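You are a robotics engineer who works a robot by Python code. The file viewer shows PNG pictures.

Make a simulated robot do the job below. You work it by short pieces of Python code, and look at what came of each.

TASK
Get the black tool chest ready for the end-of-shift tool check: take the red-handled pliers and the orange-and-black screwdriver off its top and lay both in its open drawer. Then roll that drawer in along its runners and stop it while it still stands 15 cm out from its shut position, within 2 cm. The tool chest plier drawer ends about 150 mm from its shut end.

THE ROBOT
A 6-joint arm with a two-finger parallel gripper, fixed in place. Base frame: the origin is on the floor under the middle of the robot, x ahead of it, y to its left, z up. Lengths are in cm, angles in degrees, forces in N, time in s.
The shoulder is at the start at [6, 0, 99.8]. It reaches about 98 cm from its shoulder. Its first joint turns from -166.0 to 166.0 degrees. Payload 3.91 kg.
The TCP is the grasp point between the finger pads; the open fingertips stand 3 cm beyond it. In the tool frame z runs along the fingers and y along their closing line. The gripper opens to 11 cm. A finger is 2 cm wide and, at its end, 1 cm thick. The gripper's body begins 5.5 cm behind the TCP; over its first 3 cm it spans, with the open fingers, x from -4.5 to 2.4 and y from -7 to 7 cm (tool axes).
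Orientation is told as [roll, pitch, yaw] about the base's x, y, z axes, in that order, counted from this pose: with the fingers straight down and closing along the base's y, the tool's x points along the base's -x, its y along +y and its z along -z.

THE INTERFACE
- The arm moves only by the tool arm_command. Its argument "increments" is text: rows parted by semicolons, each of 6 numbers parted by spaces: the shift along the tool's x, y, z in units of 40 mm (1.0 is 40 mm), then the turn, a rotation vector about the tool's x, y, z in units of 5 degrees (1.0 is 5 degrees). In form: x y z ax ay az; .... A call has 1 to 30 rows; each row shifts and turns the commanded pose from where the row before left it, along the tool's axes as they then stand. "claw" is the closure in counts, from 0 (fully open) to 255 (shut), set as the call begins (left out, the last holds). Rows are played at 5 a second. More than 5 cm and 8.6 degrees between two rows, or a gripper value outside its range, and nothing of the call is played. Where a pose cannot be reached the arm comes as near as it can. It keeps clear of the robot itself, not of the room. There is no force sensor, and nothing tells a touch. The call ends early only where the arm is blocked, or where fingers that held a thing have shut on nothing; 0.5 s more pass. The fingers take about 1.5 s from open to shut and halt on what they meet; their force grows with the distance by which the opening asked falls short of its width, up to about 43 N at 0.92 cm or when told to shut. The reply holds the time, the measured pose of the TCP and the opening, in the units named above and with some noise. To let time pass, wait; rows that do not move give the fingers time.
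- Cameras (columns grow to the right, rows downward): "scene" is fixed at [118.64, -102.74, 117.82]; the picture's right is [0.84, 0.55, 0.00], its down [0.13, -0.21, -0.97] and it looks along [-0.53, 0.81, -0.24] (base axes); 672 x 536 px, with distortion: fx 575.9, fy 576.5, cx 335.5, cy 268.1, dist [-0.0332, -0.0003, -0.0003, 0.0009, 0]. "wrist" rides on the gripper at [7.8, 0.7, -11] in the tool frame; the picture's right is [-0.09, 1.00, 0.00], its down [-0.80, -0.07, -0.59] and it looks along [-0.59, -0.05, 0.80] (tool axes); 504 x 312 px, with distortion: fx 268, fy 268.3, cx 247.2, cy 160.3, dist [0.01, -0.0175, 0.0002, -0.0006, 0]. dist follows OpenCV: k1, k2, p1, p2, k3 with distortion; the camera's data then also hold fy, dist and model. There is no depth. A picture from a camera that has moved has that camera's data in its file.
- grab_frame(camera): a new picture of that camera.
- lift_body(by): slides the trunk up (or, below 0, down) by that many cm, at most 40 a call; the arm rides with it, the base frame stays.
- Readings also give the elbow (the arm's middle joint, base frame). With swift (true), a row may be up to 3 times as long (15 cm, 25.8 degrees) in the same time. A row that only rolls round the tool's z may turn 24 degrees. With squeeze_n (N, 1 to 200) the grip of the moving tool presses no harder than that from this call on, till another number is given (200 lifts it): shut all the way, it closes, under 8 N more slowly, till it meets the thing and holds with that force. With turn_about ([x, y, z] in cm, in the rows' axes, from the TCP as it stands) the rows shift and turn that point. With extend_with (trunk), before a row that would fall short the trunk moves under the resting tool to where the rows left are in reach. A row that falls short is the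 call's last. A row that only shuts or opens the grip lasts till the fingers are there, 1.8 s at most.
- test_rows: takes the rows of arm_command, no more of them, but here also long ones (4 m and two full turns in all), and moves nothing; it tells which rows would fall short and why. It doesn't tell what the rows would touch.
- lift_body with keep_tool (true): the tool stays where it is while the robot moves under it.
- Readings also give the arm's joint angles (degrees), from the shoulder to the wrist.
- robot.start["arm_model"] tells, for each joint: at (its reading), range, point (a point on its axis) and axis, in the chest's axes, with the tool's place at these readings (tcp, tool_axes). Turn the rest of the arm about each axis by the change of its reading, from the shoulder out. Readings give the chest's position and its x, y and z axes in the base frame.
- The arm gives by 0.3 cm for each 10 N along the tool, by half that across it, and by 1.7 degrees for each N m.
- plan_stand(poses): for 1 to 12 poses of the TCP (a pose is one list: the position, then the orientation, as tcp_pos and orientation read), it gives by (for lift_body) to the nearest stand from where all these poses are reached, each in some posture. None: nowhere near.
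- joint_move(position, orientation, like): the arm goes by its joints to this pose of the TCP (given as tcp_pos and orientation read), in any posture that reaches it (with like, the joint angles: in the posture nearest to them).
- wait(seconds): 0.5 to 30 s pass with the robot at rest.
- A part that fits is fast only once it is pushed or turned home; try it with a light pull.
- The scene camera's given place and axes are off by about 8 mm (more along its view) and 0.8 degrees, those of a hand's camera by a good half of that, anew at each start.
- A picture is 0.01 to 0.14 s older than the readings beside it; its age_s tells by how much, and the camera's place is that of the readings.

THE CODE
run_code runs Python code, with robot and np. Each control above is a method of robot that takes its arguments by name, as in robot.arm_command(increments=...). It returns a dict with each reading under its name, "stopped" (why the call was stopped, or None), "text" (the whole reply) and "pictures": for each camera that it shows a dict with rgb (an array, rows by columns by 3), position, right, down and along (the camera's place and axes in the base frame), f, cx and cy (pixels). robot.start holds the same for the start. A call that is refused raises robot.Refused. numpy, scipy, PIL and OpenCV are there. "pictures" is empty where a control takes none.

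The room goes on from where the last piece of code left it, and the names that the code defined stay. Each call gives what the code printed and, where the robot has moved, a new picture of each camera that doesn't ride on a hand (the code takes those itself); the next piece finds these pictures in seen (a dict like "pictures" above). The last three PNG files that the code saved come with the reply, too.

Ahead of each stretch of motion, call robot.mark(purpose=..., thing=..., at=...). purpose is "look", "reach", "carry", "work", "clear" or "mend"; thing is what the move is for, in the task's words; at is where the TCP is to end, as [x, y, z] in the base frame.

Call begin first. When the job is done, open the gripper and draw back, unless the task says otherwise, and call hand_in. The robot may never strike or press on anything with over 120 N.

Request:
begin()

```text
The code runs in /workdir/runs/start0.
time_s: 0.0
tcp_pos: [30.44, -41.22, 113.83]
orientation: [0.0, 0.0, 0.0]
finger_gap: 11.02
joint angles: [59.3, 10.5, 0.0, 91.7, 0.0, 77.8, -59.3]
elbow: [11.57, -9.42, 138.47]
trunk travel left (down, up): [-42.3, 18.7]
chest position: [-0.06, 0.01, 99.88]
chest axes: [[1.0, -0.0001, 0.0], [0.0001, 1.0, 0.0], [0.0, 0.0, 1.0]]
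at 0 s; pictures: scene
```

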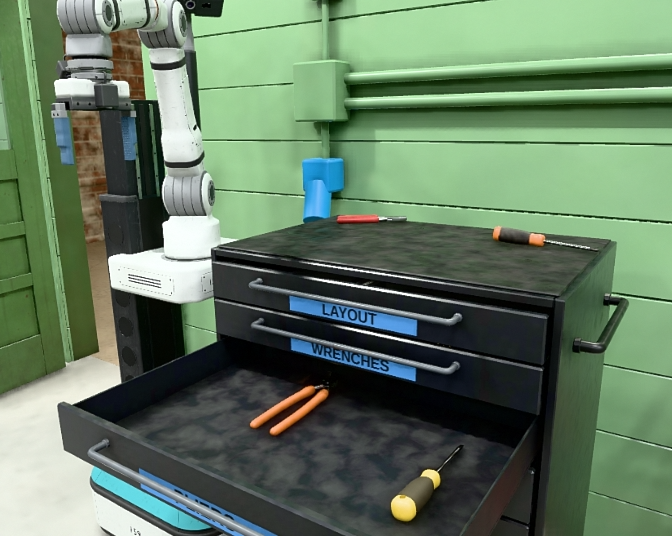

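```python
import json
s=robot.start
for k,v in s.items():
    if k!='pictures': print(k, v)
from PIL import Image
sc=robot.grab_frame(camera='scene')
wr=robot.grab_frame(camera='wrist')
print(sc.keys())
for r in (sc,wr):
    for n,p in r['pictures'].items():
        print(n,{k:v for k,v in p.items() if k!='rgb'})
S0=sc['pictures']['scene'];W0=wr['pictures']['wrist']
Image.fromarray(S0['rgb']).resize((1344,1072),Image.LANCZOS).save('s0.png')
Image.fromarray(W0['rgb']).resize((1008,624),Image.LANCZOS).save('w0.png')
```

```text
stopped None
text time_s: 0.0
tcp_pos: [30.44, -41.22, 113.83]
orientation: [0.0, 0.0, 0.0]
finger_gap: 11.02
joint angles: [59.3, 10.5, 0.0, 91.7, 0.0, 77.8, -59.3]
elbow: [11.57, -9.42, 138.47]
trunk travel left (down, up): [-42.3, 18.7]
chest position: [-0.06, 0.01, 99.88]
chest axes: [[1.0, -0.0001, 0.0], [0.0001, 1.0, 0.0], [0.0, 0.0, 1.0]]
time_s 0.0
tcp_pos [30.44, -41.22, 113.83]
orientation [0.0, 0.0, 0.0]
finger_gap 11.02
joint angles [59.3, 10.5, 0.0, 91.7, 0.0, 77.8, -59.3]
elbow [11.57, -9.42, 138.47]
trunk travel left (down, up) [-42.3, 18.7]
chest position [-0.06, 0.01, 99.88]
chest axes [[1.0, -0.0001, 0.0], [0.0001, 1.0, 0.0], [0.0, 0.0, 1.0]]
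arm_model {'at': [59.32, 10.46, 0.0, 91.72, 0.0, 77.82, -59.31], 'range': [[-164.0, 164.0], [-84.0, 118.0], [0.0, 0.0], [2.0, 147.0], [-164.0, 164.0], [-115.0, 115.0], [-172.0, 172.0]], 'point': [[6.0, 0.0, -15.98], [6.0, 0.0, 0.02], [7.11, -1.87, 11.82], [11.6, -9.44, 38.66], [17.91, -20.08, 39.86], [30.46, -41.23, 34.55], [30.46, -41.23, 27.55]], 'axis': [[0.0, 0.0, -1.0], [0.86, 0.5102, 0.0], [0.0, 0.0, 0.0], [0.86, 0.5102, 0.0], [0.4987, -0.8407, -0.211], [0.86, 0.5102, 0.0], [0.0, 0.0, -1.0]], 'slides': [False, False, False, False, False, False, False], 'tcp': [30.46, -41.23, 14.05], 'tool_axes': [[-1.0, 0.0002, 0.0], [0.0002, 1.0, 0.0], [0.0, 0.0, -1.0]]}
dict_keys(['stopped', 'text', 'taken', 'pictures'])
scene {'position': array([ 118.64, -102.74,  117.82]), 'right': array([0.8382, 0.5454, 0.    ]), 'down': array([ 0.1335, -0.2052, -0.9696]), 'along': array([-0.5288,  0.8127, -0.2448]), 'f': 575.9, 'cx': 335.5, 'cy': 268.1, 'fy': 576.5, 'dist': array([-0.0332, -0.0003, -0.0003,  0.0009,  0.    ]), 'model': 'radial', 'age_s': 0.119}
wrist {'position': array([ 22.62, -40.48, 124.89]), 'right': array([0.0886, 0.9961, 0.0021]), 'down': array([ 0.8008, -0.0725,  0.5945]), 'along': array([ 0.5923, -0.051 , -0.8042]), 'f': 268.0, 'cx': 247.2, 'cy': 160.3, 'fy': 268.3, 'dist': array([ 0.01  , -0.0175,  0.0002, -0.0006,  0.    ]), 'model': 'radial', 'age_s': 0.039}
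at 0 s; pictures: s0.png, w0.png
```

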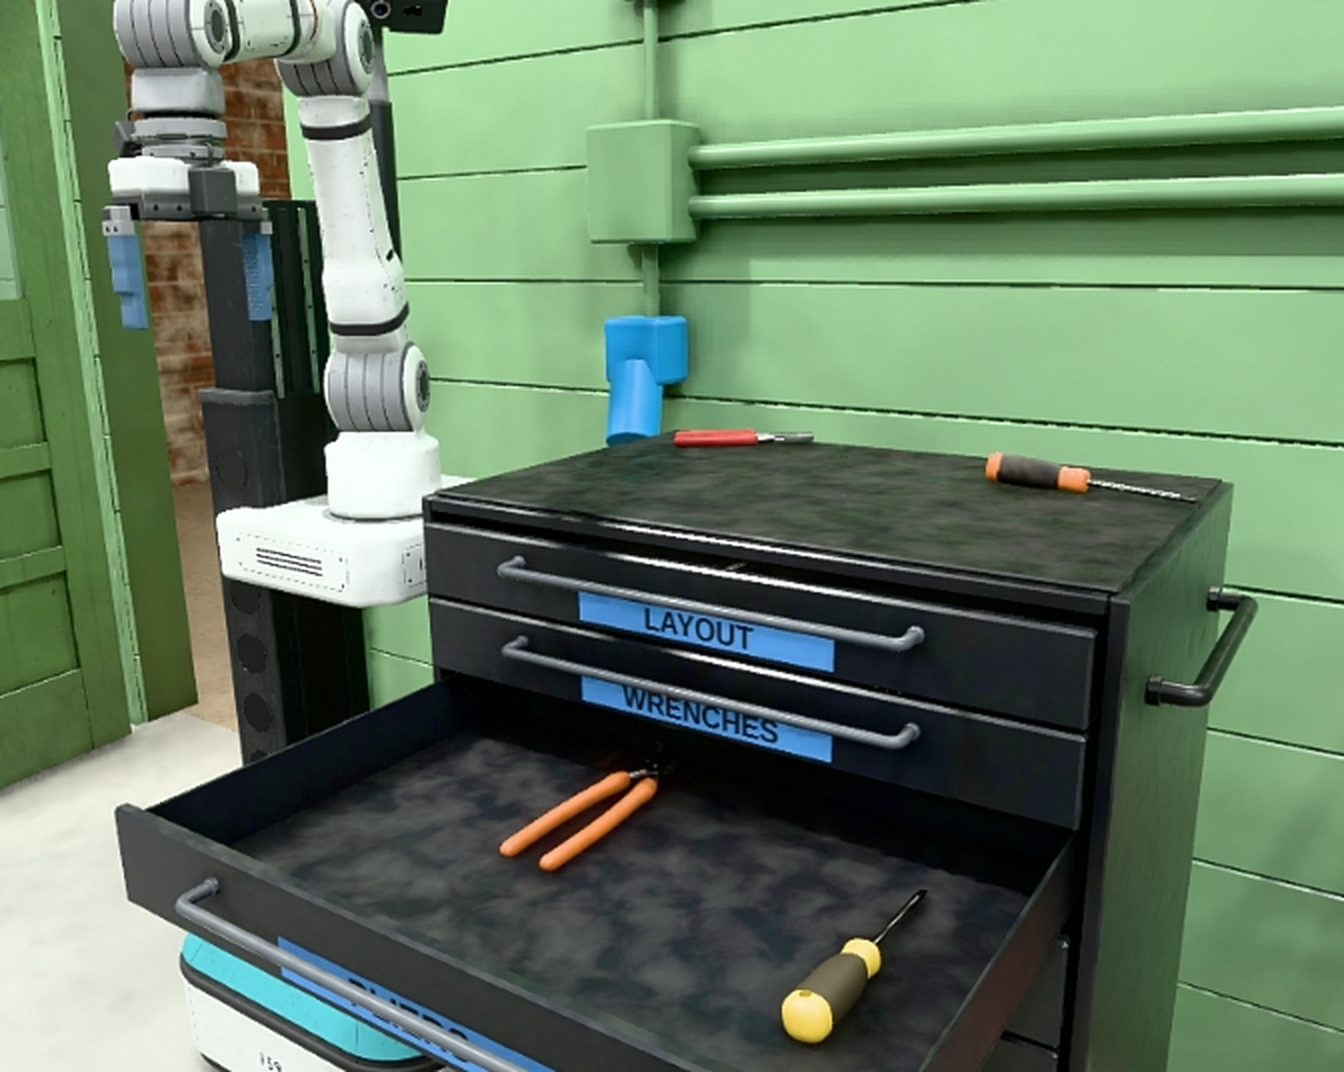

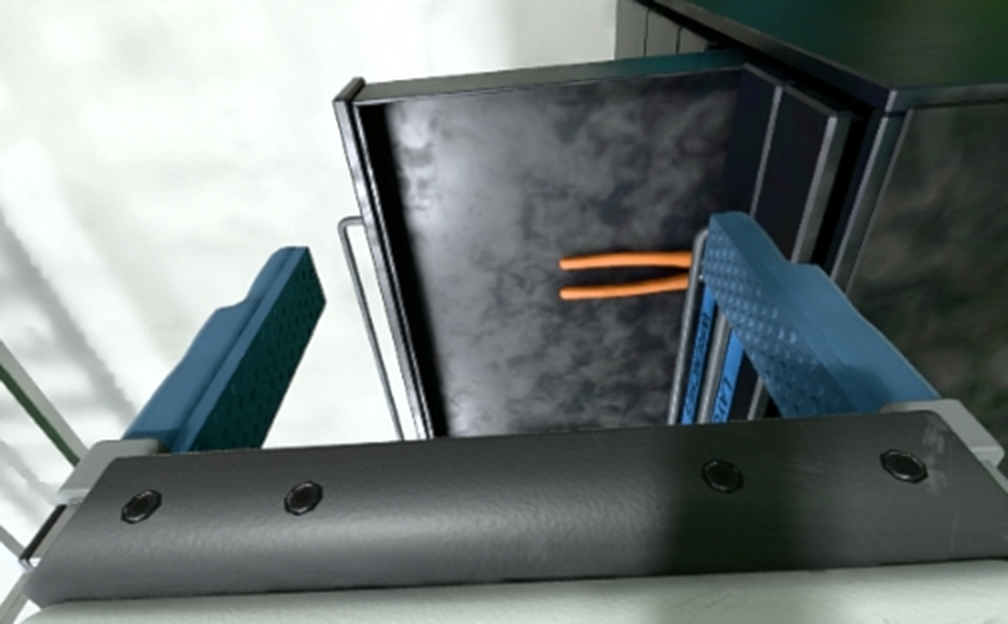

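```python
import cv2
from scipy.spatial.transform import Rotation as Rot
def Kof(p): return np.array([[p['f'],0,p['cx']],[0,p.get('fy',p['f']),p['cy']],[0,0,1.]])
def ray(p,u,v):
    n=cv2.undistortPoints(np.array([[[u,v]]],float),Kof(p),np.array(p['dist']))[0,0]
    d=n[0]*np.array(p['right'])+n[1]*np.array(p['down'])+np.array(p['along'])
    return np.array(p['position'],float),d/np.linalg.norm(d)
def proj(p,X):
    X=np.atleast_2d(np.array(X,float))-p['position']
    C=np.stack([X@p['right'],X@p['down'],X@p['along']],1)
    return cv2.projectPoints(C,np.zeros(3),np.zeros(3),Kof(p),np.array(p['dist']))[0][:,0]
def tri(obs):
    A=np.zeros((3,3));b=np.zeros(3);rs=[]
    for p,u,v in obs:
        o,d=ray(p,u,v);M=np.eye(3)-np.outer(d,d);A+=M;b+=M@o;rs.append((o,M))
    X=np.linalg.solve(A,b)
    return X.round(2),[round(float(np.linalg.norm(M@(X-o))),2) for o,M in rs]
def onz(p,u,v,z):
    o,d=ray(p,u,v);return (o+d*(z-o[2])/d[2]).round(2)
def crop(p,box,k,name,gamma=1.0):
    im=p['rgb'] if isinstance(p,dict) else p
    im=(255*(im/255.)**gamma).astype(np.uint8)
    x0,y0,x1,y1=box
    c=np.ascontiguousarray(cv2.resize(im[y0:y1,x0:x1],None,fx=k,fy=k,interpolation=cv2.INTER_CUBIC))
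    st=10 if k>=5 else (20 if k>=3 else 50)
    for x in range((x0//st+1)*st,x1,st):
        X=int((x-x0+.5)*k);cv2.line(c,(X,0),(X,7),(255,255,0),1);cv2.putText(c,str(x),(X-12,18),0,.38,(255,255,0),1)
    for y in range((y0//st+1)*st,y1,st):
        Y=int((y-y0+.5)*k);cv2.line(c,(0,Y),(7,Y),(255,255,0),1);cv2.putText(c,str(y),(9,Y+4),0,.38,(255,255,0),1)
    Image.fromarray(c).save(name)
def avg(cam,n=6):
    ps=[robot.grab_frame(camera=cam)['pictures'][cam] for i in range(n)]
    q=dict(ps[-1]);q['rgb']=np.mean([p['rgb'] for p in ps],0).astype(np.uint8)
    for k in ('position','right','down','along'): q[k]=np.mean([p[k] for p in ps],0)
    return q
S0=avg('scene');W0=avg('wrist')
for n,a,b in [('drawer corner',(122,806),(350,88)),('top corner',(430,495),(890,92)),('h1',(505,851),(562,265)),('h2',(545,866),(562,295))]:
    print(n,tri([(S0,a[0]/2,a[1]/2),(W0,b[0]/2,b[1]/2)]))
print(proj(S0,[[30.44,-41.22-6,110.83],[30.44,-41.22+6,110.83]]))
crop(S0,(30,200,330,480),4,'a.png',0.6)
crop(W0,(150,0,504,230),4,'b.png',0.6)
crop(S0,(310,190,640,330),4,'c.png',0.7)
```

```text
drawer corner (array([ 33.32, -54.89,  72.79]), [0.35, 0.35])
top corner (array([ 32.7 , -17.76,  92.16]), [0.46, 0.46])
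h1 (array([ 57.44, -35.04,  66.89]), [0.08, 0.08])
h2 (array([ 61.94, -35.1 ,  66.9 ]), [0.08, 0.08])
[[ 69.12622631 167.88191983]
 [129.80890708 163.40937357]]
at 0 s; pictures: a.png, b.png, c.png
```

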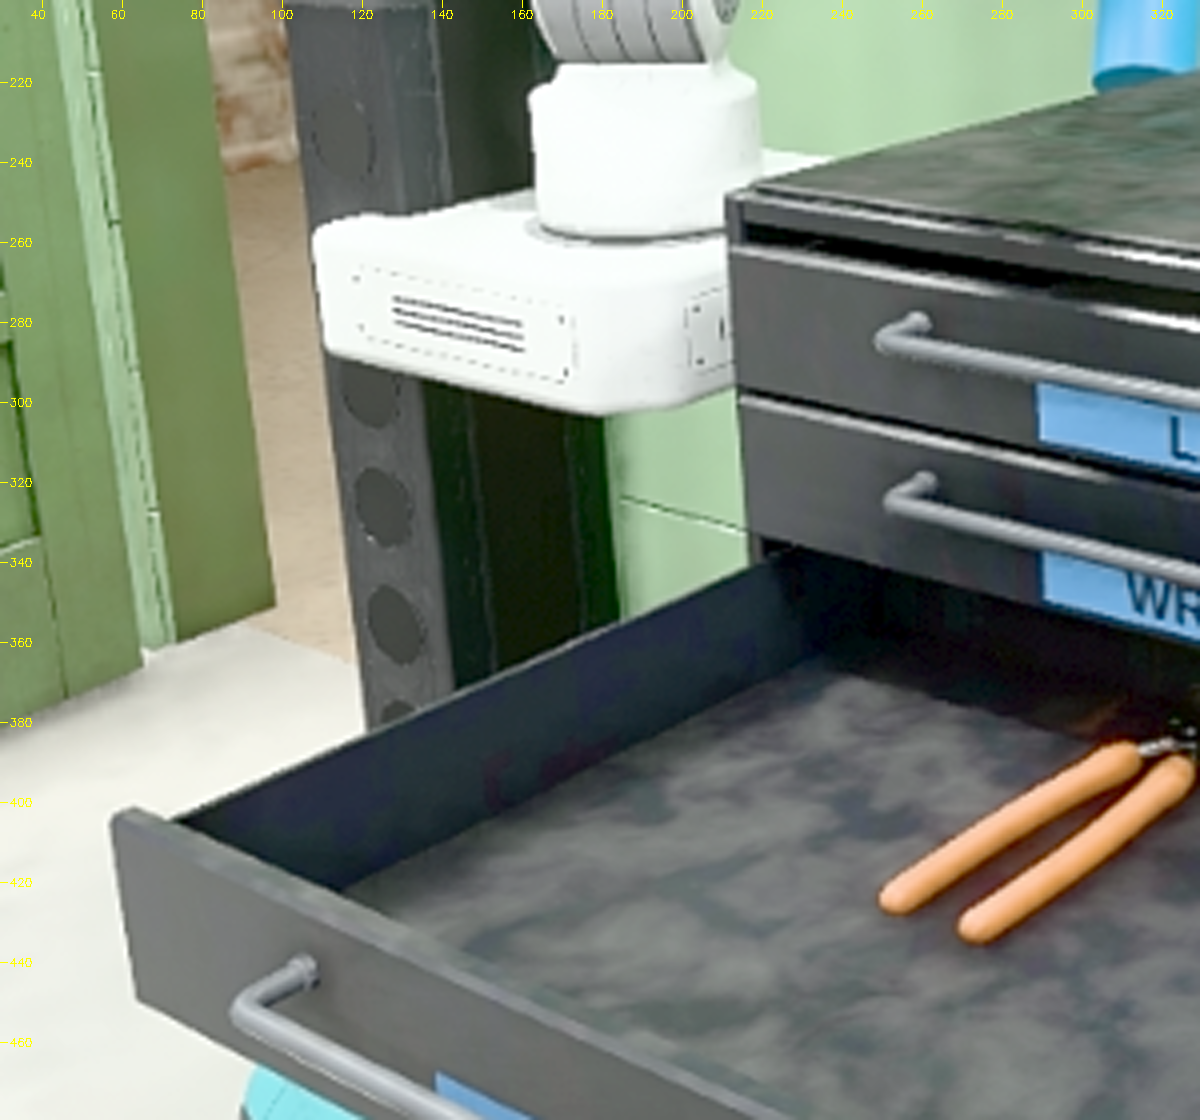

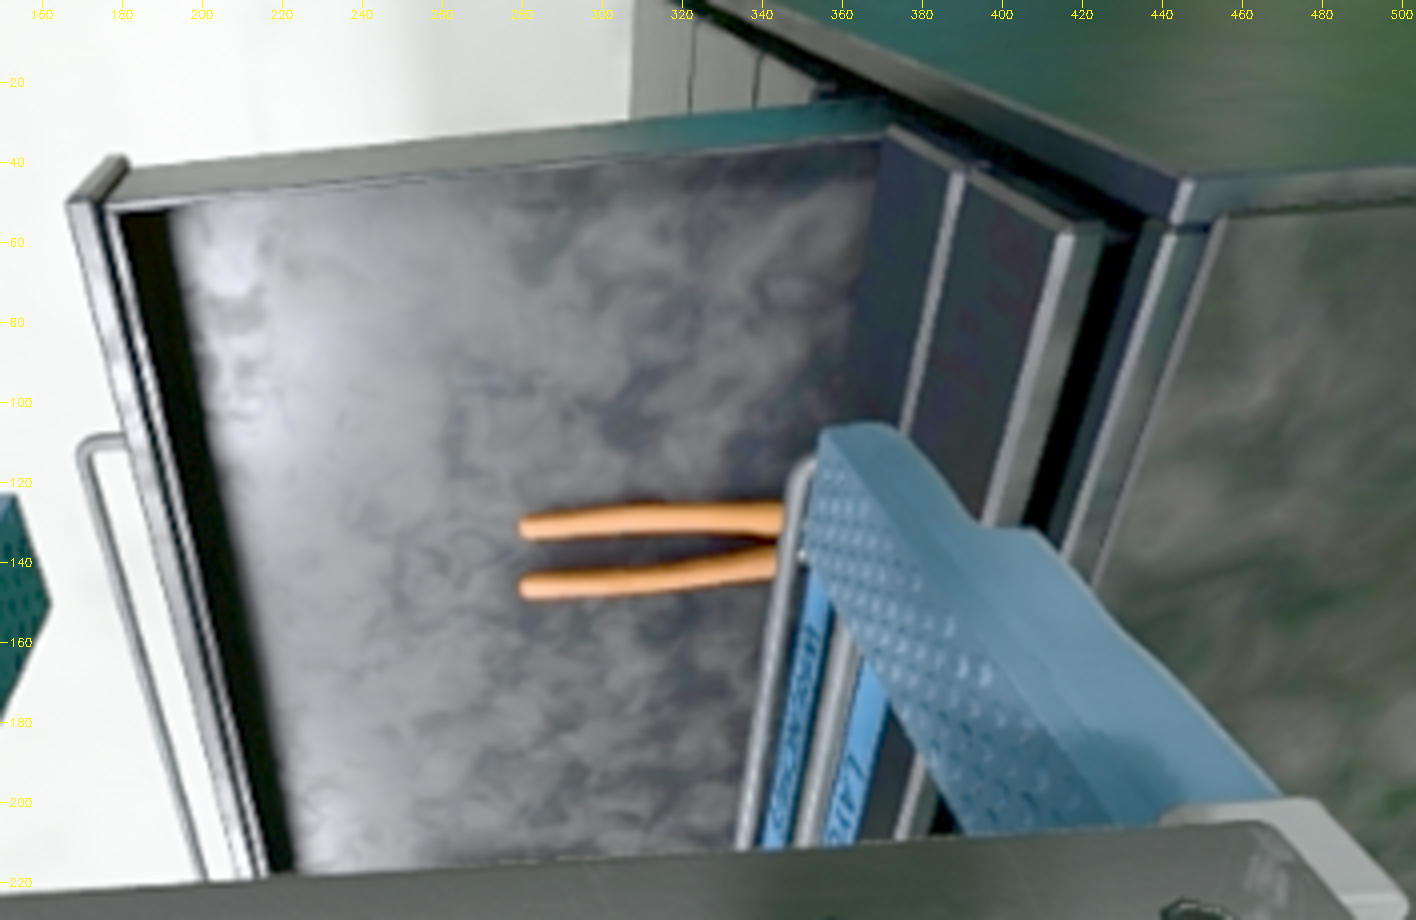

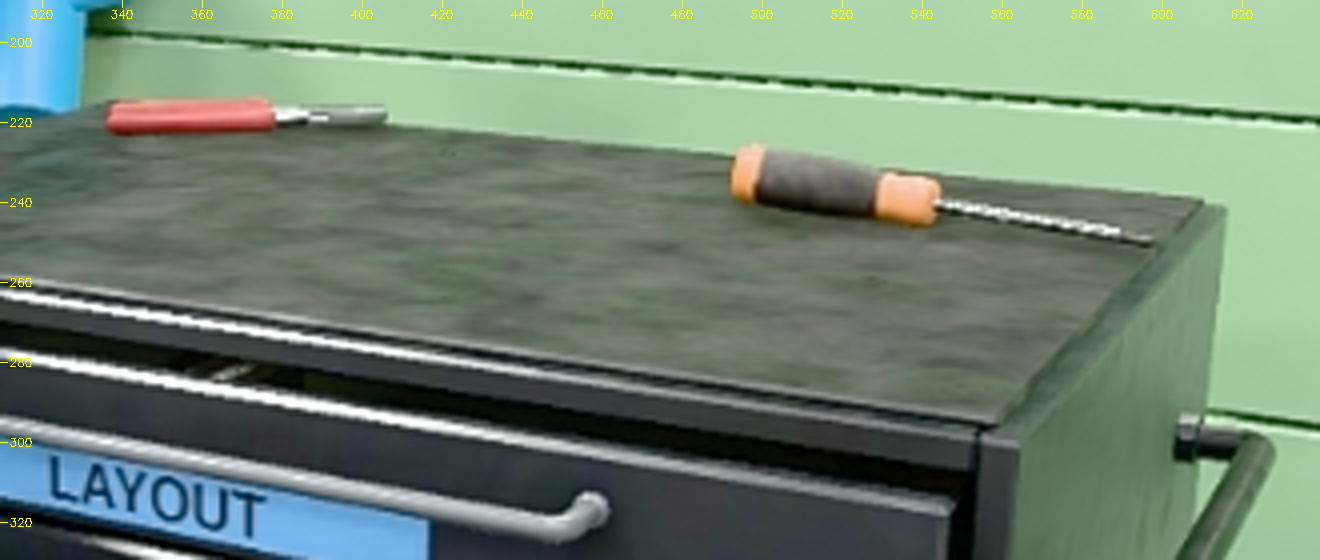

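```python
for n,u,v in [('FL',211.5,248),('FR',564,298),('BR',616,241),('BL',335,215)]:
    print(n,onz(S0,u,v,92.2))
for n,u,v,z in [('pl end',337,219,93.2),('pl mid',378,218,93.2),('pl tip',406,218,93.2),('sd end',493,232,94),('sd neck',544,240,94),('sd tip',598,250,93)]:
    print(n,onz(S0,u,v,z))
for n,a,b in [('drawer top front corner',(58,404),(166,50)),('drawer bottom front corner',(64,449),(177,38)),('top corner',(211.5,248),(445,44)),('layout top',(213,262),(415,57)),('wr top',(214.5,299),(389,42)),('wr bot',(217,332),(372,31)),('handle root',(106,442),(181,109)),('handle bend',(90,452),(170.5,112))]:
    print(n,tri([(S0,*a),(W0,*b)]))
print(onz(W0,166,50,72.8),onz(W0,208,219,72.8),onz(W0,456,54,92.2),onz(W0,423,146,92.2))
crop(S0,(30,60,160,180),8,'a.png',0.8)
crop(S0,(330,350,640,536),4,'b.png',0.55)
```

```text
FL [ 31.88 -17.46  92.2 ]
FR [102.35 -14.32  92.2 ]
BR [102.66  37.6   92.2 ]
BL [29.35 34.22 92.2 ]
pl end [36.98 23.48 93.2 ]
pl mid [45.24 30.82 93.2 ]
pl tip [51.49 34.9  93.2 ]
sd end [78.83 23.49 94.  ]
sd neck [90.79 20.45 94.  ]
sd tip [101.41  21.13  93.  ]
drawer top front corner (array([ 34.23, -56.3 ,  73.45]), [0.01, 0.01])
drawer bottom front corner (array([ 33.96, -56.09,  64.97]), [0.11, 0.11])
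top corner (array([ 32.3 , -18.12,  92.22]), [0.23, 0.23])
layout top (array([ 34.28, -19.84,  89.83]), [0.21, 0.21])
wr top (array([ 34.24, -19.85,  81.9 ]), [0.12, 0.12])
wr bot (array([ 34.17, -19.61,  74.44]), [0.14, 0.14])
handle root (array([ 47.15, -56.94,  71.09]), [0.13, 0.13])
handle bend (array([ 47.56, -59.67,  70.99]), [0.14, 0.14])
[ 34.38 -56.49  72.8 ] [ 80.87 -56.88  72.8 ] [ 33.41 -16.65  92.2 ] [ 46.42 -16.73  92.2 ]
at 0 s; pictures: a.png, b.png
```

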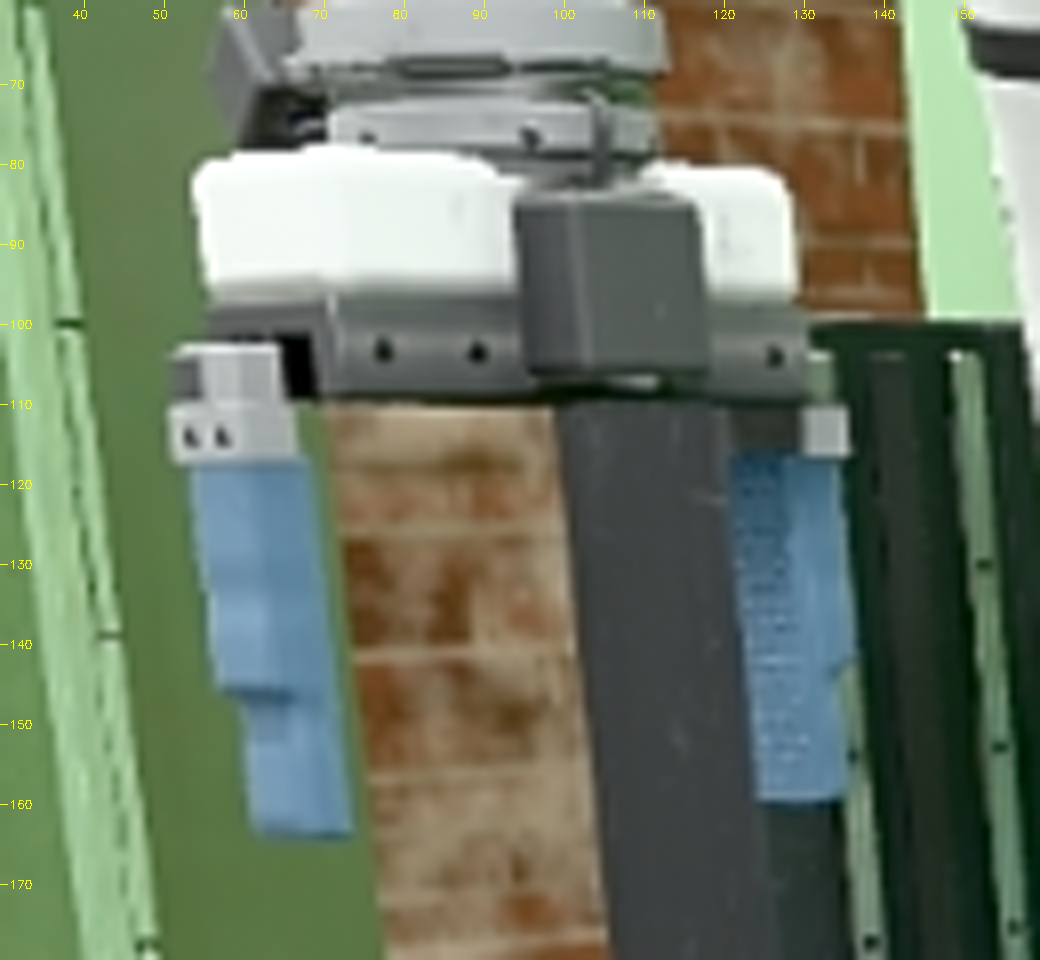

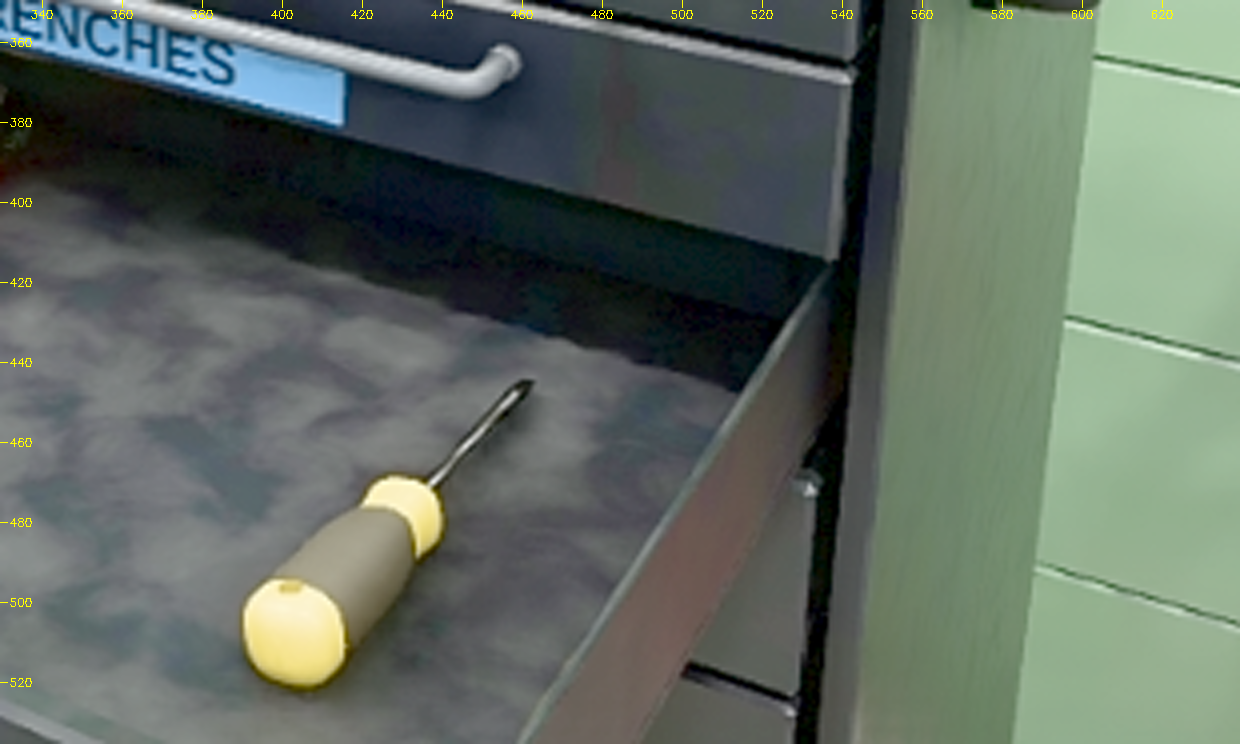

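```python
from scipy.optimize import least_squares
def adj(p,d):
    # d: shift (cam axes, cm), turn (cam axes, deg)
    M=np.stack([p['right'],p['down'],p['along']],1)
    q=dict(p);q['position']=p['position']+M@d[:3]
    M2=M@Rot.from_rotvec(np.radians(d[3:6])).as_matrix()
    q['right'],q['down'],q['along']=M2.T
    return q
names=['x0','y0','yaw','W','D','zt','ins','yf','zl','zw','zb','out','zdt','zdb']
p0=np.array([32.3,-18,0,70,48,92.2,2,-1.8,89.8,81.9,74.4,36.5,73.4,65])
def model(p):
    P=dict(zip(names,p));R=Rot.from_euler('z',P['yaw'],degrees=True).as_matrix()
    f=lambda a,b,z:np.array([P['x0'],P['y0'],0])+R@np.array([a,b,z])
    return P,f
def res(x):
    S=adj(S0,x[:6]);W=adj(W0,x[6:12]);P,f=model(x[12:12+len(names)]);e=x[12+len(names):].reshape(-1,3)
    r=[x[:3]/np.array([.6,.6,1.0]),x[3:6]/.6,x[6:9]/.35,x[9:12]/.35]
    def ob(c,X,uv,s=1): r.append((proj(c,X)[0]-uv)/s)
    ob(S,[30.44,-47.22,110.83],(67,163.5));ob(S,[30.44,-35.22,110.83],(130,159.5))
    X=f(0,0,P['zt']);ob(S,X,(211,248));ob(W,X,(445,44))
    ob(S,f(P['W'],0,P['zt']),(564,297.5));ob(S,f(P['W'],P['D'],P['zt']),(616,241));ob(S,f(0,P['D'],P['zt']),(335,215.5),2)
    for z,a,b,c in [('zl',(213,261.5),(415,57),(547,315)),('zw',(214.5,298.5),(389,42),(542,367.5)),('zb',(217,332),(372,31),(538,414.5))]:
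        X=f(P['ins'],P['yf'],P[z]);ob(S,X,a);ob(W,X,b);ob(S,f(P['W']-P['ins'],P['yf'],P[z]),c)
    for z,a,b in [('zdt',(57.5,404),(166,50)),('zdb',(63.5,449),(177,38))]:
        X=f(P['ins'],P['yf']-P['out'],P[z]);ob(S,X,a);ob(W,X,b)
    for X,(a,b) in zip(e,[((253,424),(282,131)),((273,431.5),(282,146)),((106,442),(181,109)),((90.5,452),(171,112))]):
        ob(S,X,a);ob(W,X,b)
    return np.concatenate(r)
x0=np.r_[np.zeros(12),p0,57,-35,67,62,-35,67,47,-57,71,47,-60,71]
sol=least_squares(res,x0);x=sol.x
print(x[:12].round(2),dict(zip(names,x[12:].round(2))),x[12+len(names):].round(2),np.abs(sol.fun).max(),sol.cost)
S=adj(S0,x[:6]);zt=x[12+5]
for n,u,v,z in [('pl end',337,219,1),('pl mid',378,218,1),('pl tip',406,218,1),('sd end',493,232,2),('sd neck',544,240,1.6),('sd tip',598,250,.6)]:
    print(n,onz(S,u,v,zt+z))
print('yellow',onz(S,402,510,68),onz(S,462,445,66.5))
```

```text
[ 0.16  0.98  1.18 -0.01 -0.35  0.7  -0.03 -0.03  0.    0.08 -0.35 -0.1 ] {'x0': np.float64(32.21), 'y0': np.float64(-18.47), 'yaw': np.float64(-0.22), 'W': np.float64(70.27), 'D': np.float64(47.28), 'zt': np.float64(91.91), 'ins': np.float64(1.93), 'yf': np.float64(-1.65), 'zl': np.float64(89.49), 'zw': np.float64(81.47), 'zb': np.float64(73.96), 'out': np.float64(36.47), 'zdt': np.float64(73.3), 'zdb': np.float64(65.01)} [ 56.95 -35.29  66.57  61.43 -35.36  66.55  47.13 -57.26  70.96  47.52
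 -59.99  70.84] 1.638596368992184 11.436780101928095
pl end [39.22 18.94 92.91]
pl mid [47.55 25.26 92.91]
pl tip [53.76 28.66 92.91]
sd end [80.55 15.56 93.91]
sd neck [91.37 14.25 93.51]
sd tip [101.43  14.63  92.51]
yellow [ 89.78 -43.88  68.  ] [ 89.76 -22.68  66.5 ]
at 0 s; pictures: none, as the robot has not moved
```

```python
from scipy.interpolate import PchipInterpolator, CubicSpline
R0=np.diag([-1.,1,-1])
def RR(o): return Rot.from_euler('xyz',o,degrees=True).as_matrix()@R0
def OO(R): return Rot.from_matrix(R@R0).as_euler('xyz',degrees=True)
AM=robot.start['arm_model']
def fk(q,h):
    T=np.eye(4);pts=[]
    for i in range(7):
        a=np.array(AM['axis'][i]);p=np.array(AM['point'][i]);pts.append(T[:3,:3]@p+T[:3,3])
        if not a.any(): continue
        R=Rot.from_rotvec(a/np.linalg.norm(a)*np.radians(q[i]-AM['at'][i])).as_matrix()
        M=np.eye(4);M[:3,:3]=R;M[:3,3]=p-R@p;T=T@M
    return T[:3,:3]@AM['tcp']+T[:3,3]+[0,0,h],T[:3,:3]@np.array(AM['tool_axes']).T,np.array(pts)+[0,0,h]
IX=[0,1,3,4,5,6]
def ik(pose,h,q0):
    R=RR(pose[3:]);rg=np.array(AM['range'])[IX]
    def f(x):
        q=np.zeros(7);q[IX]=x;p,Rr,_=fk(q,h)
        return np.r_[p-pose[:3],20*Rot.from_matrix(Rr@R.T).as_rotvec()]
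    s=least_squares(f,np.clip(np.array(q0)[IX],rg[:,0]+.1,rg[:,1]-.1),bounds=(rg[:,0],rg[:,1]))
    q=np.zeros(7);q[IX]=s.x;return q.round(1),round(float(np.linalg.norm(s.fun)),2)
cmd=np.array([30.45,-41.22,113.83,0,0,0.])
def path(wps,v=4.2,w=7.0,acc=1.3,blend=6,vend=None,start=None):
    """polyline with rounded corners; v cm/row, w deg/row"""
    P=np.array([cmd if start is None else start]+[list(x) for x in wps],float)
    k=v/w
    def L(a,b): return max(np.linalg.norm(a[:3]-b[:3]),k*np.linalg.norm(a[3:]-b[3:]))
    bl=list(blend) if np.ndim(blend) else [blend]*len(P)
    D=[P[0]]
    def line(b):
        a=D[-1].copy()
        for t in np.linspace(0,1,60)[1:]: D.append(a+(b-a)*t)
    for i in range(1,len(P)-1):
        l0,l1=L(P[i-1],P[i]),L(P[i],P[i+1])
        a=P[i]+(P[i-1]-P[i])*min(bl[i-1]/l0,.5);b=P[i]+(P[i+1]-P[i])*min(bl[i-1]/l1,.5)
        line(a)
        for t in np.linspace(0,1,30)[1:]: D.append((1-t)**2*a+2*t*(1-t)*P[i]+t*t*b)
    line(P[-1]);D=np.array(D)
    ds=np.array([L(a,b) for a,b in zip(D[:-1],D[1:])]);keep=np.r_[True,ds>1e-9];D=D[keep];s=np.r_[0,np.cumsum(ds)][keep]
    sm=(s[1:]+s[:-1])/2
    vel=np.minimum(v,np.minimum(np.sqrt(2*acc*sm),np.sqrt(2*(vend or acc)*(s[-1]-sm))))
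    t=np.r_[0,np.cumsum(np.diff(s)/vel)];n=max(1,int(np.ceil(t[-1])))
    tt=np.linspace(0,t[-1],n+1)
    return np.stack([np.interp(tt,t,D[:,j]) for j in range(6)],1)
def rows(Q):
    out=[]
    for a,b in zip(Q[:-1],Q[1:]):
        Ra,Rb=RR(a[3:]),RR(b[3:])
        r=np.r_[Ra.T@(b[:3]-a[:3])/4,np.degrees(Rot.from_matrix(Ra.T@Rb).as_rotvec())/5]
        out.append(' '.join('%.4f'%x for x in r))
    return '; '.join(out)
def go(Q,**kw):
    global cmd,last
    last=robot.arm_command(increments=rows(Q),**kw);cmd=Q[-1].copy()
    print(len(Q)-1,'rows; cmd',cmd.round(2));print(last['text'],'| stopped',last['stopped']);return last
q0=robot.start['joint angles']
for h in (99.8,108,114):
    print(h)
    for p in ([42,18,106,0,0,35],[44,21,95.2,0,0,35],[86,14.5,95.2,0,-25,0],[86,14.5,95.2,0,-30,0],[82,14.5,105,0,-25,0],[46,-42,69,0,0,0],[62,-46,69,0,0,0],[66,-45,69,0,-25,0],[47,-42,69,0,-25,90],[58,-60,73,0,-30,0],[62,-60,72,0,-45,0]):
        print(p,ik(np.array(p,float),h,q0))
Q=path([[41,16,107,0,0,33]])
print(len(Q),robot.test_rows(increments=rows(Q))['text'])
```

```text
99.8
[42, 18, 106, 0, 0, 35] (array([-26.6,   2.4,   0. , 114.1,   0. ,  63.5,  -8.4]), 0.0)
[44, 21, 95.2, 0, 0, 35] (array([-28.9,  14.1,   0. , 118. ,  -0. ,  47.9,  -6.1]), 0.0)
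[86, 14.5, 95.2, 0, -25, 0] (array([-11.5,  57.8,   0. ,  44.5,  -6. ,  53.3,  14. ]), 0.0)
[86, 14.5, 95.2, 0, -30, 0] (array([-11.7,  54.4,   0. ,  52.3,  -8.4,  44.1,  16.3]), 0.0)
[82, 14.5, 105, 0, -25, 0] (array([-12.2,  46.7,   0. ,  50.5,  -6. ,  58.4,  14.2]), 0.0)
[46, -42, 69, 0, 0, 0] (array([ 46.4,  56.1,   0. ,  92.1,   0. ,  31.8, -46.4]), 0.0)
[62, -46, 69, 0, 0, 0] (array([ 39.4,  74.6,   0. ,  49. ,  -0. ,  56.4, -39.4]), 0.0)
[66, -45, 69, 0, -25, 0] (array([ 41.2,  69.5,   0. ,  63.9,  32.3,  31.4, -66.9]), 0.0)
[47, -42, 69, 0, -25, 90] (array([  51. ,   65.5,    0. ,   73.3,   17.5,   62.2, -152.1]), 0.0)
[58, -60, 73, 0, -30, 0] (array([ 55.2,  74.6,   0. ,  46.9,  34.8,  46. , -77. ]), 0.0)
[62, -60, 72, 0, -45, 0] (array([ 55.3,  79.1,   0. ,  44.3,  57.6,  43.5, -94.4]), 0.0)
108
[42, 18, 106, 0, 0, 35] (array([-26.6,   8. ,   0. , 121.5,   0. ,  50.5,  -8.4]), 0.0)
[44, 21, 95.2, 0, 0, 35] (array([-28.9,  22.4,   0. , 121.9,   0. ,  35.7,  -6.1]), 0.0)
[86, 14.5, 95.2, 0, -25, 0] (array([-11.5,  61.6,   0. ,  49.8,  -6.9,  44.3,  15.4]), 0.0)
[86, 14.5, 95.2, 0, -30, 0] (array([-11.7,  58.9,   0. ,  56.5, -10.1,  35.5,  18.4]), 0.0)
[82, 14.5, 105, 0, -25, 0] (array([-12.2,  48.7,   0. ,  59.5,  -6.9,  47.5,  15.7]), 0.0)
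[46, -42, 69, 0, 0, 0] (array([ 46.4,  65.9,   0. ,  87.5,   0. ,  26.6, -46.4]), 0.0)
[62, -46, 69, 0, 0, 0] (array([ 39.4,  84.7,   0. ,  40.8,   0. ,  54.5, -39.4]), 0.0)
[66, -45, 69, 0, -25, 0] (array([ 41.2,  79.3,   0. ,  57.1,  35.2,  28.9, -70.1]), 0.0)
[47, -42, 69, 0, -25, 90] (array([  51. ,   75.2,    0. ,   67.3,   18.1,   58.8, -153.4]), 0.0)
[58, -60, 73, 0, -30, 0] (array([ 55.2,  84.6,   0. ,  39. ,  36. ,  44.2, -78.8]), 0.0)
[62, -60, 72, 0, -45, 0] (array([ 55.3,  90.9,   0. ,  32.3,  57.4,  43.6, -94.2]), 0.0)
114
[42, 18, 106, 0, 0, 35] (array([-26.6,  13.7,   0. , 125.4,  -0. ,  40.9,  -8.4]), 0.0)
[44, 21, 95.2, 0, 0, 35] (array([-28.9,  29.7,   0. , 123. ,   0. ,  27.2,  -6.1]), 0.0)
[86, 14.5, 95.2, 0, -25, 0] (array([-11.5,  65.8,   0. ,  50.8,  -7.7,  39.1,  16.4]), 0.0)
[86, 14.5, 95.2, 0, -30, 0] (array([-11.7,  63.4,   0. ,  57.1, -11.6,  30.5,  20.2]), 0.0)
[82, 14.5, 105, 0, -25, 0] (array([-12.2,  51.8,   0. ,  63.2,  -7.8,  40.7,  17. ]), 0.0)
[46, -42, 69, 0, 0, 0] (array([ 46.4,  73.6,   0. ,  82.3,   0. ,  24.1, -46.4]), 0.0)
[62, -46, 69, 0, 0, 0] (array([ 39.4,  95.1,   0. ,  28.3,   0. ,  56.6, -39.4]), 0.0)
[66, -45, 69, 0, -25, 0] (array([ 41.2,  87.7,   0. ,  49. ,  35.4,  28.7, -70.4]), 0.0)
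[47, -42, 69, 0, -25, 90] (array([  51. ,   83.1,    0. ,   60.5,   18.3,   57.7, -153.8]), 0.0)
[58, -60, 73, 0, -30, 0] (array([ 55.2,  95.1,   0. ,  26.1,  34.7,  46.1, -76.9]), 0.0)
[62, -60, 72, 0, -45, 0] (array([ 55.2, 105.4,   0. ,  11.2,  52.3,  46.5, -86.7]), 0.48)
18 every row is in reach
at 0 s; pictures: scene
```

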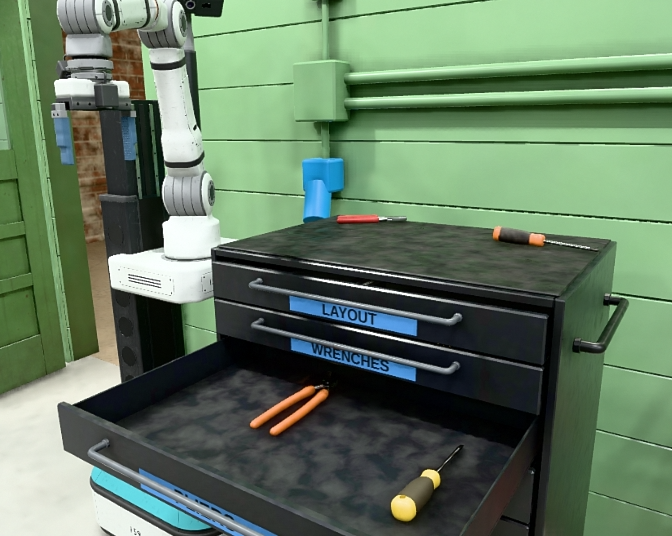

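```python
robot.mark(purpose='reach',thing='red-handled pliers',at=[44,22,95.2])
go(path([[40,10,108,0,0,30]]),claw=60)
W1=avg('wrist');S1=avg('scene')
crop(W1,(0,0,504,312),3,'a.png',0.8)
```

```text
16 rows; cmd [ 40.  10. 108.   0.   0.  30.]
time_s: 3.6
tcp_pos: [40.09, 10.07, 107.99]
orientation: [-0.2, 0.0, 29.9]
finger_gap: 8.39
joint angles: [-16.4, -5.4, 0.0, 119.3, -0.1, 65.9, -13.5]
elbow: [5.94, -0.06, 139.88]
joints allow a turn about the tool's z of: [180.0, -150.0]
trunk travel left (down, up): [-42.3, 18.7]
chest position: [-0.05, 0.02, 99.88]
chest axes: [[1.0, -0.0001, -0.0001], [0.0001, 1.0, -0.0001], [0.0001, 0.0001, 1.0]] | stopped None
at 4 s; pictures: scene, a.png
```

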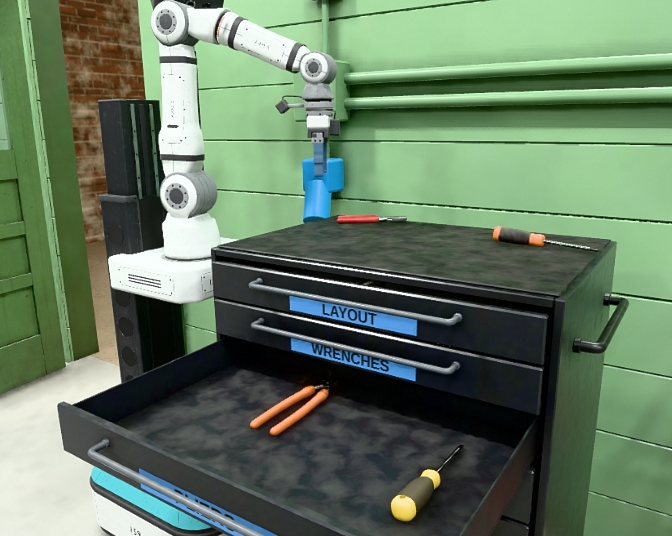

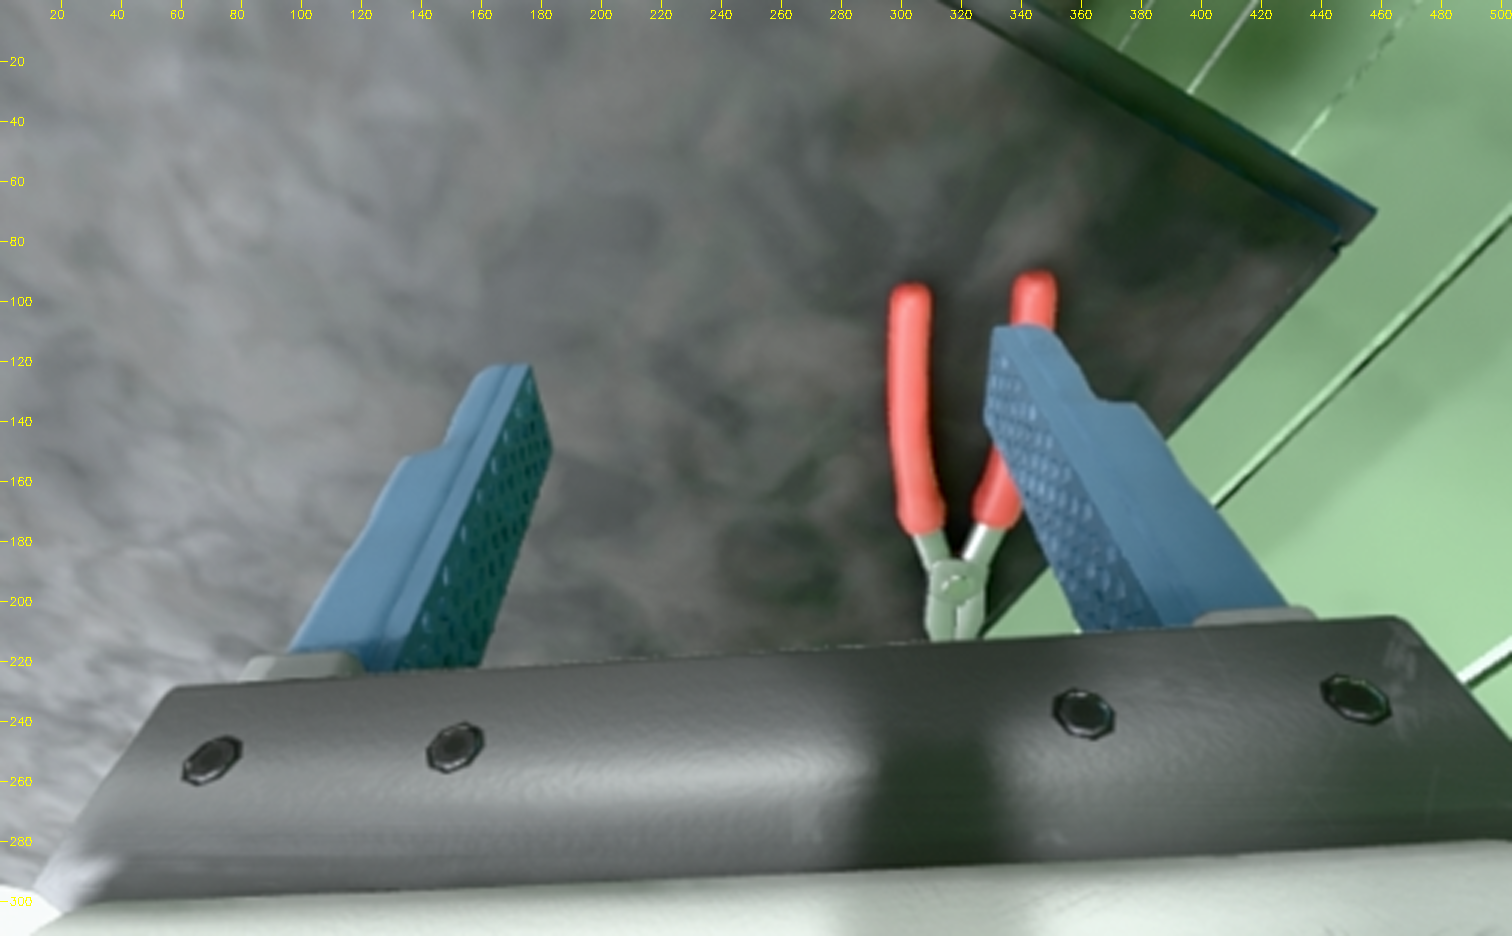

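```python
crop(S1,(270,90,420,240),7,'a.png',0.8)
W=adj(W1,x[6:12])
for c in (W1,W):
  for n,u,v,z in [('BL',458.5,70,91.9),('h1',303,99,92.9),('h2',344.5,95,92.9),('n1',307,176,92.9),('n2',331,174,92.9),('pivot',317.5,194,93),('o1',296,130,92.7),('o2',351.5,100,92.7)]:
    print(n,onz(c,u,v,z))
print(tri([(W,303,97),(S,338,219)]),tri([(W,307,177),(S,378,218.5)]))
def ony(p,u,v,y):
    o,d=ray(p,u,v);return (o+d*(y-o[1])/d[1]).round(2)
for y in (35,40,45,50,55,60):
    print(y,[ony(W,u,v,y)[2] for u,v in [(495,222),(450,123),(450,27),(406,15)]],[ony(S,u,v,y)[2] for u,v in [(640,144),(640,220),(640,298),(640,371),(640,440)]])
```

```text
BL [31.86 29.68 91.9 ]
h1 [40.84 16.73 92.9 ]
h2 [38.68 20.36 92.9 ]
n1 [49.5  22.71 92.9 ]
n2 [47.95 25.27 92.9 ]
pivot [51.5 25.6 93. ]
o1 [44.41 18.07 92.7 ]
o2 [38.87 21.46 92.7 ]
BL [31.94 29.35 91.9 ]
h1 [40.87 16.49 92.9 ]
h2 [38.71 20.1  92.9 ]
n1 [49.5  22.42 92.9 ]
n2 [47.95 24.96 92.9 ]
pivot [51.49 25.28 93.  ]
o1 [44.43 17.82 92.7 ]
o2 [38.9 21.2 92.7]
(array([40.83, 16.45, 93.27]), [0.3, 0.3]) (array([49.29, 22.19, 93.39]), [0.04, 0.04])
35 [np.float64(102.64), np.float64(90.37), np.float64(77.92), np.float64(65.33)] [np.float64(111.66), np.float64(95.73), np.float64(78.56), np.float64(61.64), np.float64(44.77)]
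40 [np.float64(99.75), np.float64(85.31), np.float64(70.67), np.float64(55.85)] [np.float64(111.48), np.float64(94.97), np.float64(77.17), np.float64(59.63), np.float64(42.15)]
45 [np.float64(96.86), np.float64(80.26), np.float64(63.42), np.float64(46.38)] [np.float64(111.3), np.float64(94.21), np.float64(75.78), np.float64(57.62), np.float64(39.52)]
50 [np.float64(93.97), np.float64(75.2), np.float64(56.16), np.float64(36.9)] [np.float64(111.12), np.float64(93.44), np.float64(74.4), np.float64(55.62), np.float64(36.9)]
55 [np.float64(91.08), np.float64(70.14), np.float64(48.91), np.float64(27.42)] [np.float64(110.94), np.float64(92.68), np.float64(73.01), np.float64(53.61), np.float64(34.28)]
60 [np.float64(88.19), np.float64(65.09), np.float64(41.66), np.float64(17.94)] [np.float64(110.76), np.float64(91.92), np.float64(71.62), np.float64(51.6), np.float64(31.66)]
at 4 s; pictures: a.png
```

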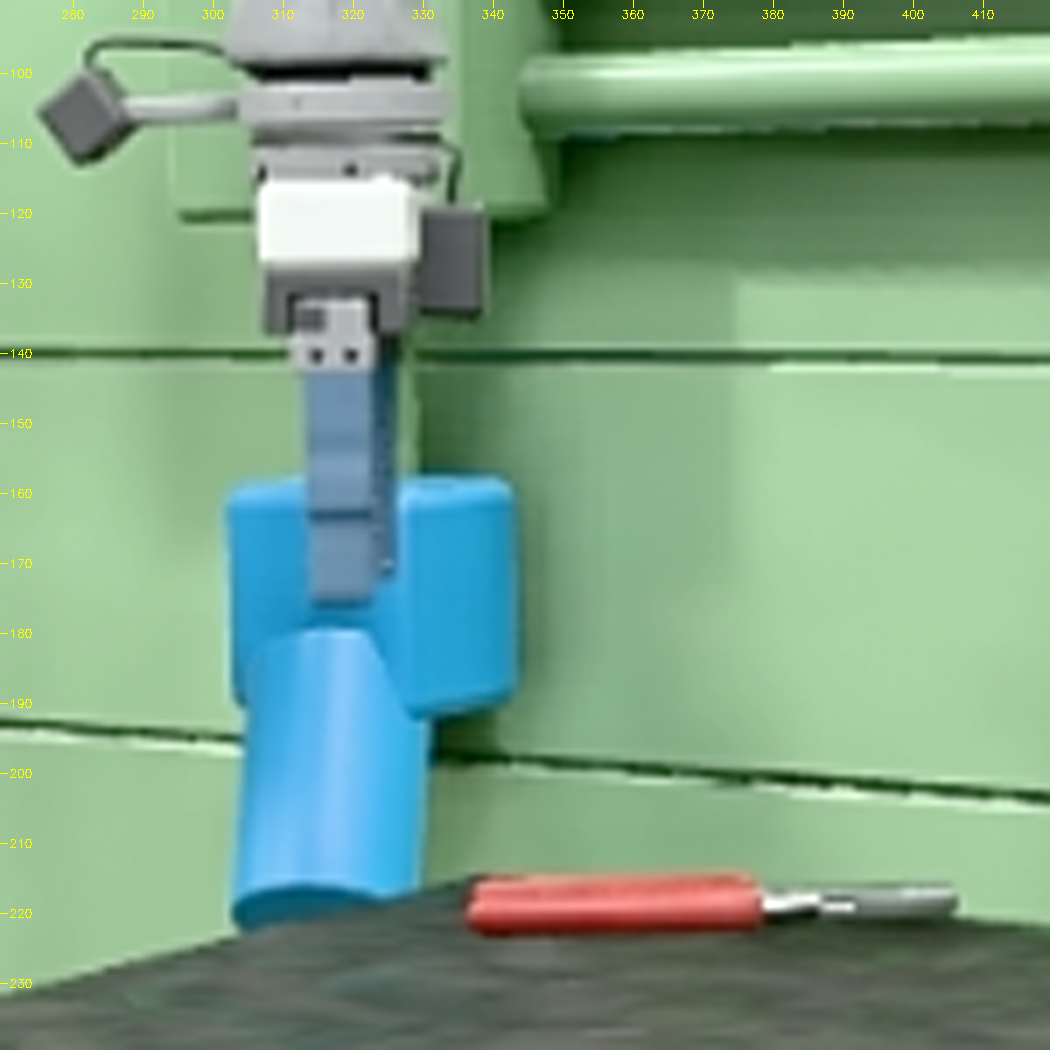

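```python
def toolpt(r,p): return np.array(r['tcp_pos'])+RR(r['orientation'])@np.array(p,float)
r1=last
print(proj(W1,[toolpt(r1,[a,b*4.195,3]) for b in (-1,1) for a in (1,-1)]))
extra=[]   # (kind, picture, function(P,f,e)->X, uv, sigma)
pts0=[[57,-35,67],[62,-35,67],[47,-57,71],[47,-60,71],[40.8,16.5,93],[49.5,22.4,93],[51.5,25.3,93.3]]
extra+=[('s',S0,lambda P,f,e:toolpt(r1,[0,-5.1,3]),(318.3,175.7),.7),
 ('w',W1,lambda P,f,e:f(0,P['D'],P['zt']),(458.5,70),1),
 ('w',W1,lambda P,f,e:e[4],(303,100),1),('s',S0,lambda P,f,e:e[4],(339,219.7),1),
 ('w',W1,lambda P,f,e:e[5],(307.5,176),1),('s',S0,lambda P,f,e:e[5],(378,219),1),
 ('w',W1,lambda P,f,e:e[6],(317.5,194),1),('s',S0,lambda P,f,e:e[6],(391,216.8),1.5)]
lines=[('w',W1,lambda P,f:(f(0,10,P['zt']),f(0,P['D'],P['zt'])),(338,0),1)]
def res2(x):
    P,f=model(x[12:12+len(names)]);e=x[12+len(names):].reshape(-1,3)
    r=[res(x)]
    for k,p,fn,uv,s in extra:
        c=adj(p,x[:6] if k=='s' else x[6:12]);r.append((proj(c,fn(P,f,e))[0]-uv)/s)
    for k,p,fn,uv,s in lines:
        c=adj(p,x[:6] if k=='s' else x[6:12]);a,b=fn(P,f);o,d=ray(c,*uv);n=np.cross(a-o,b-o);r.append([n@d/np.linalg.norm(n)*c['f']/s])
    return np.concatenate(r)
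sol=least_squares(res2,np.r_[x[:26],np.ravel(pts0)]);x=sol.x
sd=np.sqrt(np.diag(np.linalg.inv(sol.jac.T@sol.jac)))
print(x[:12].round(2),[(n,float(a.round(2)),float(b.round(2))) for n,a,b in zip(names,x[12:],sd[12:])],x[26:].reshape(-1,3).round(2),np.abs(sol.fun).max(),sol.cost)
W=adj(W1,x[6:12]);S=adj(S0,x[:6])
print(proj(W,[toolpt(r1,[a,b*4.195,3]) for b in (-1,1) for a in (1,-1)]))
z=x[17]+1
h=[onz(W,u,v,z) for u,v in [(303,99),(344.5,95),(307,176),(331,174),(317.5,194)]]
a=(h[0]+h[1])/2;b=(h[2]+h[3])/2;print(a,b,h[4],np.degrees(np.arctan2(*(b-a)[[1,0]])))
```

```text
[[174.23342143 118.34905857]
 [182.22139444 146.84861942]
 [319.53889406 106.57396968]
 [317.18671184 136.67018055]]
[ 0.3   0.89  1.65  0.02 -0.52  0.57 -0.04 -0.05  0.12  0.01 -0.29 -0.27] [('x0', 32.14, 0.26), ('y0', -18.63, 0.27), ('yaw', 0.14, 0.14), ('W', 69.98, 0.33), ('D', 47.82, 0.21), ('zt', 92.01, 0.19), ('ins', 1.94, 0.09), ('yf', -1.64, 0.16), ('zl', 89.6, 0.19), ('zw', 81.61, 0.21), ('zb', 74.13, 0.24), ('out', 36.31, 0.23), ('zdt', 73.45, 0.26), ('zdb', 65.21, 0.3)] [[ 56.9  -35.27  66.79]
 [ 61.36 -35.33  66.77]
 [ 47.2  -57.18  71.12]
 [ 47.59 -59.89  71.  ]
 [ 40.9   16.43  93.27]
 [ 49.06  22.1   93.48]
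 [ 51.02  24.84  93.63]] 1.6521294261430965 13.544744182333519
[[175.97539605 118.58027033]
 [183.85739686 147.24367942]
 [322.48219175 107.28004045]
 [319.87550298 137.59858841]]
[39.795 18.235 93.01 ] [48.65  23.625 93.01 ] [51.46 25.28 93.01] 31.328692867804158
at 4 s; pictures: none, as the robot has not moved
```

```python
robot.mark(purpose='reach',thing='red-handled pliers',at=[46.2,22.0,95.8])
go(path([[46.2,22.0,101.5,0,0,31.3],[46.2,22.0,95.8,0,0,31.3]],blend=3,vend=0.5))
W2=avg('wrist');S2=avg('scene');r2=last
crop(W2,(0,0,504,312),3,'a.png',0.8);crop(S2,(320,170,420,240),10,'b.png',0.7)
```

```text
11 rows; cmd [46.2 22.  95.8  0.   0.  31.3]
time_s: 6.3
tcp_pos: [46.43, 21.9, 95.82]
orientation: [0.1, 0.0, 31.3]
finger_gap: 8.39
joint angles: [-28.6, 16.6, 0.0, 113.2, 0.1, 50.1, -2.8]
elbow: [19.43, 7.15, 137.14]
joints allow a turn about the tool's z of: [170.0, -170.0]
trunk travel left (down, up): [-42.3, 18.7]
chest position: [-0.05, 0.01, 99.88]
chest axes: [[1.0, -0.0001, -0.0001], [0.0001, 1.0, -0.0001], [0.0001, 0.0001, 1.0]] | stopped None
at 6 s; pictures: scene, a.png, b.png
```

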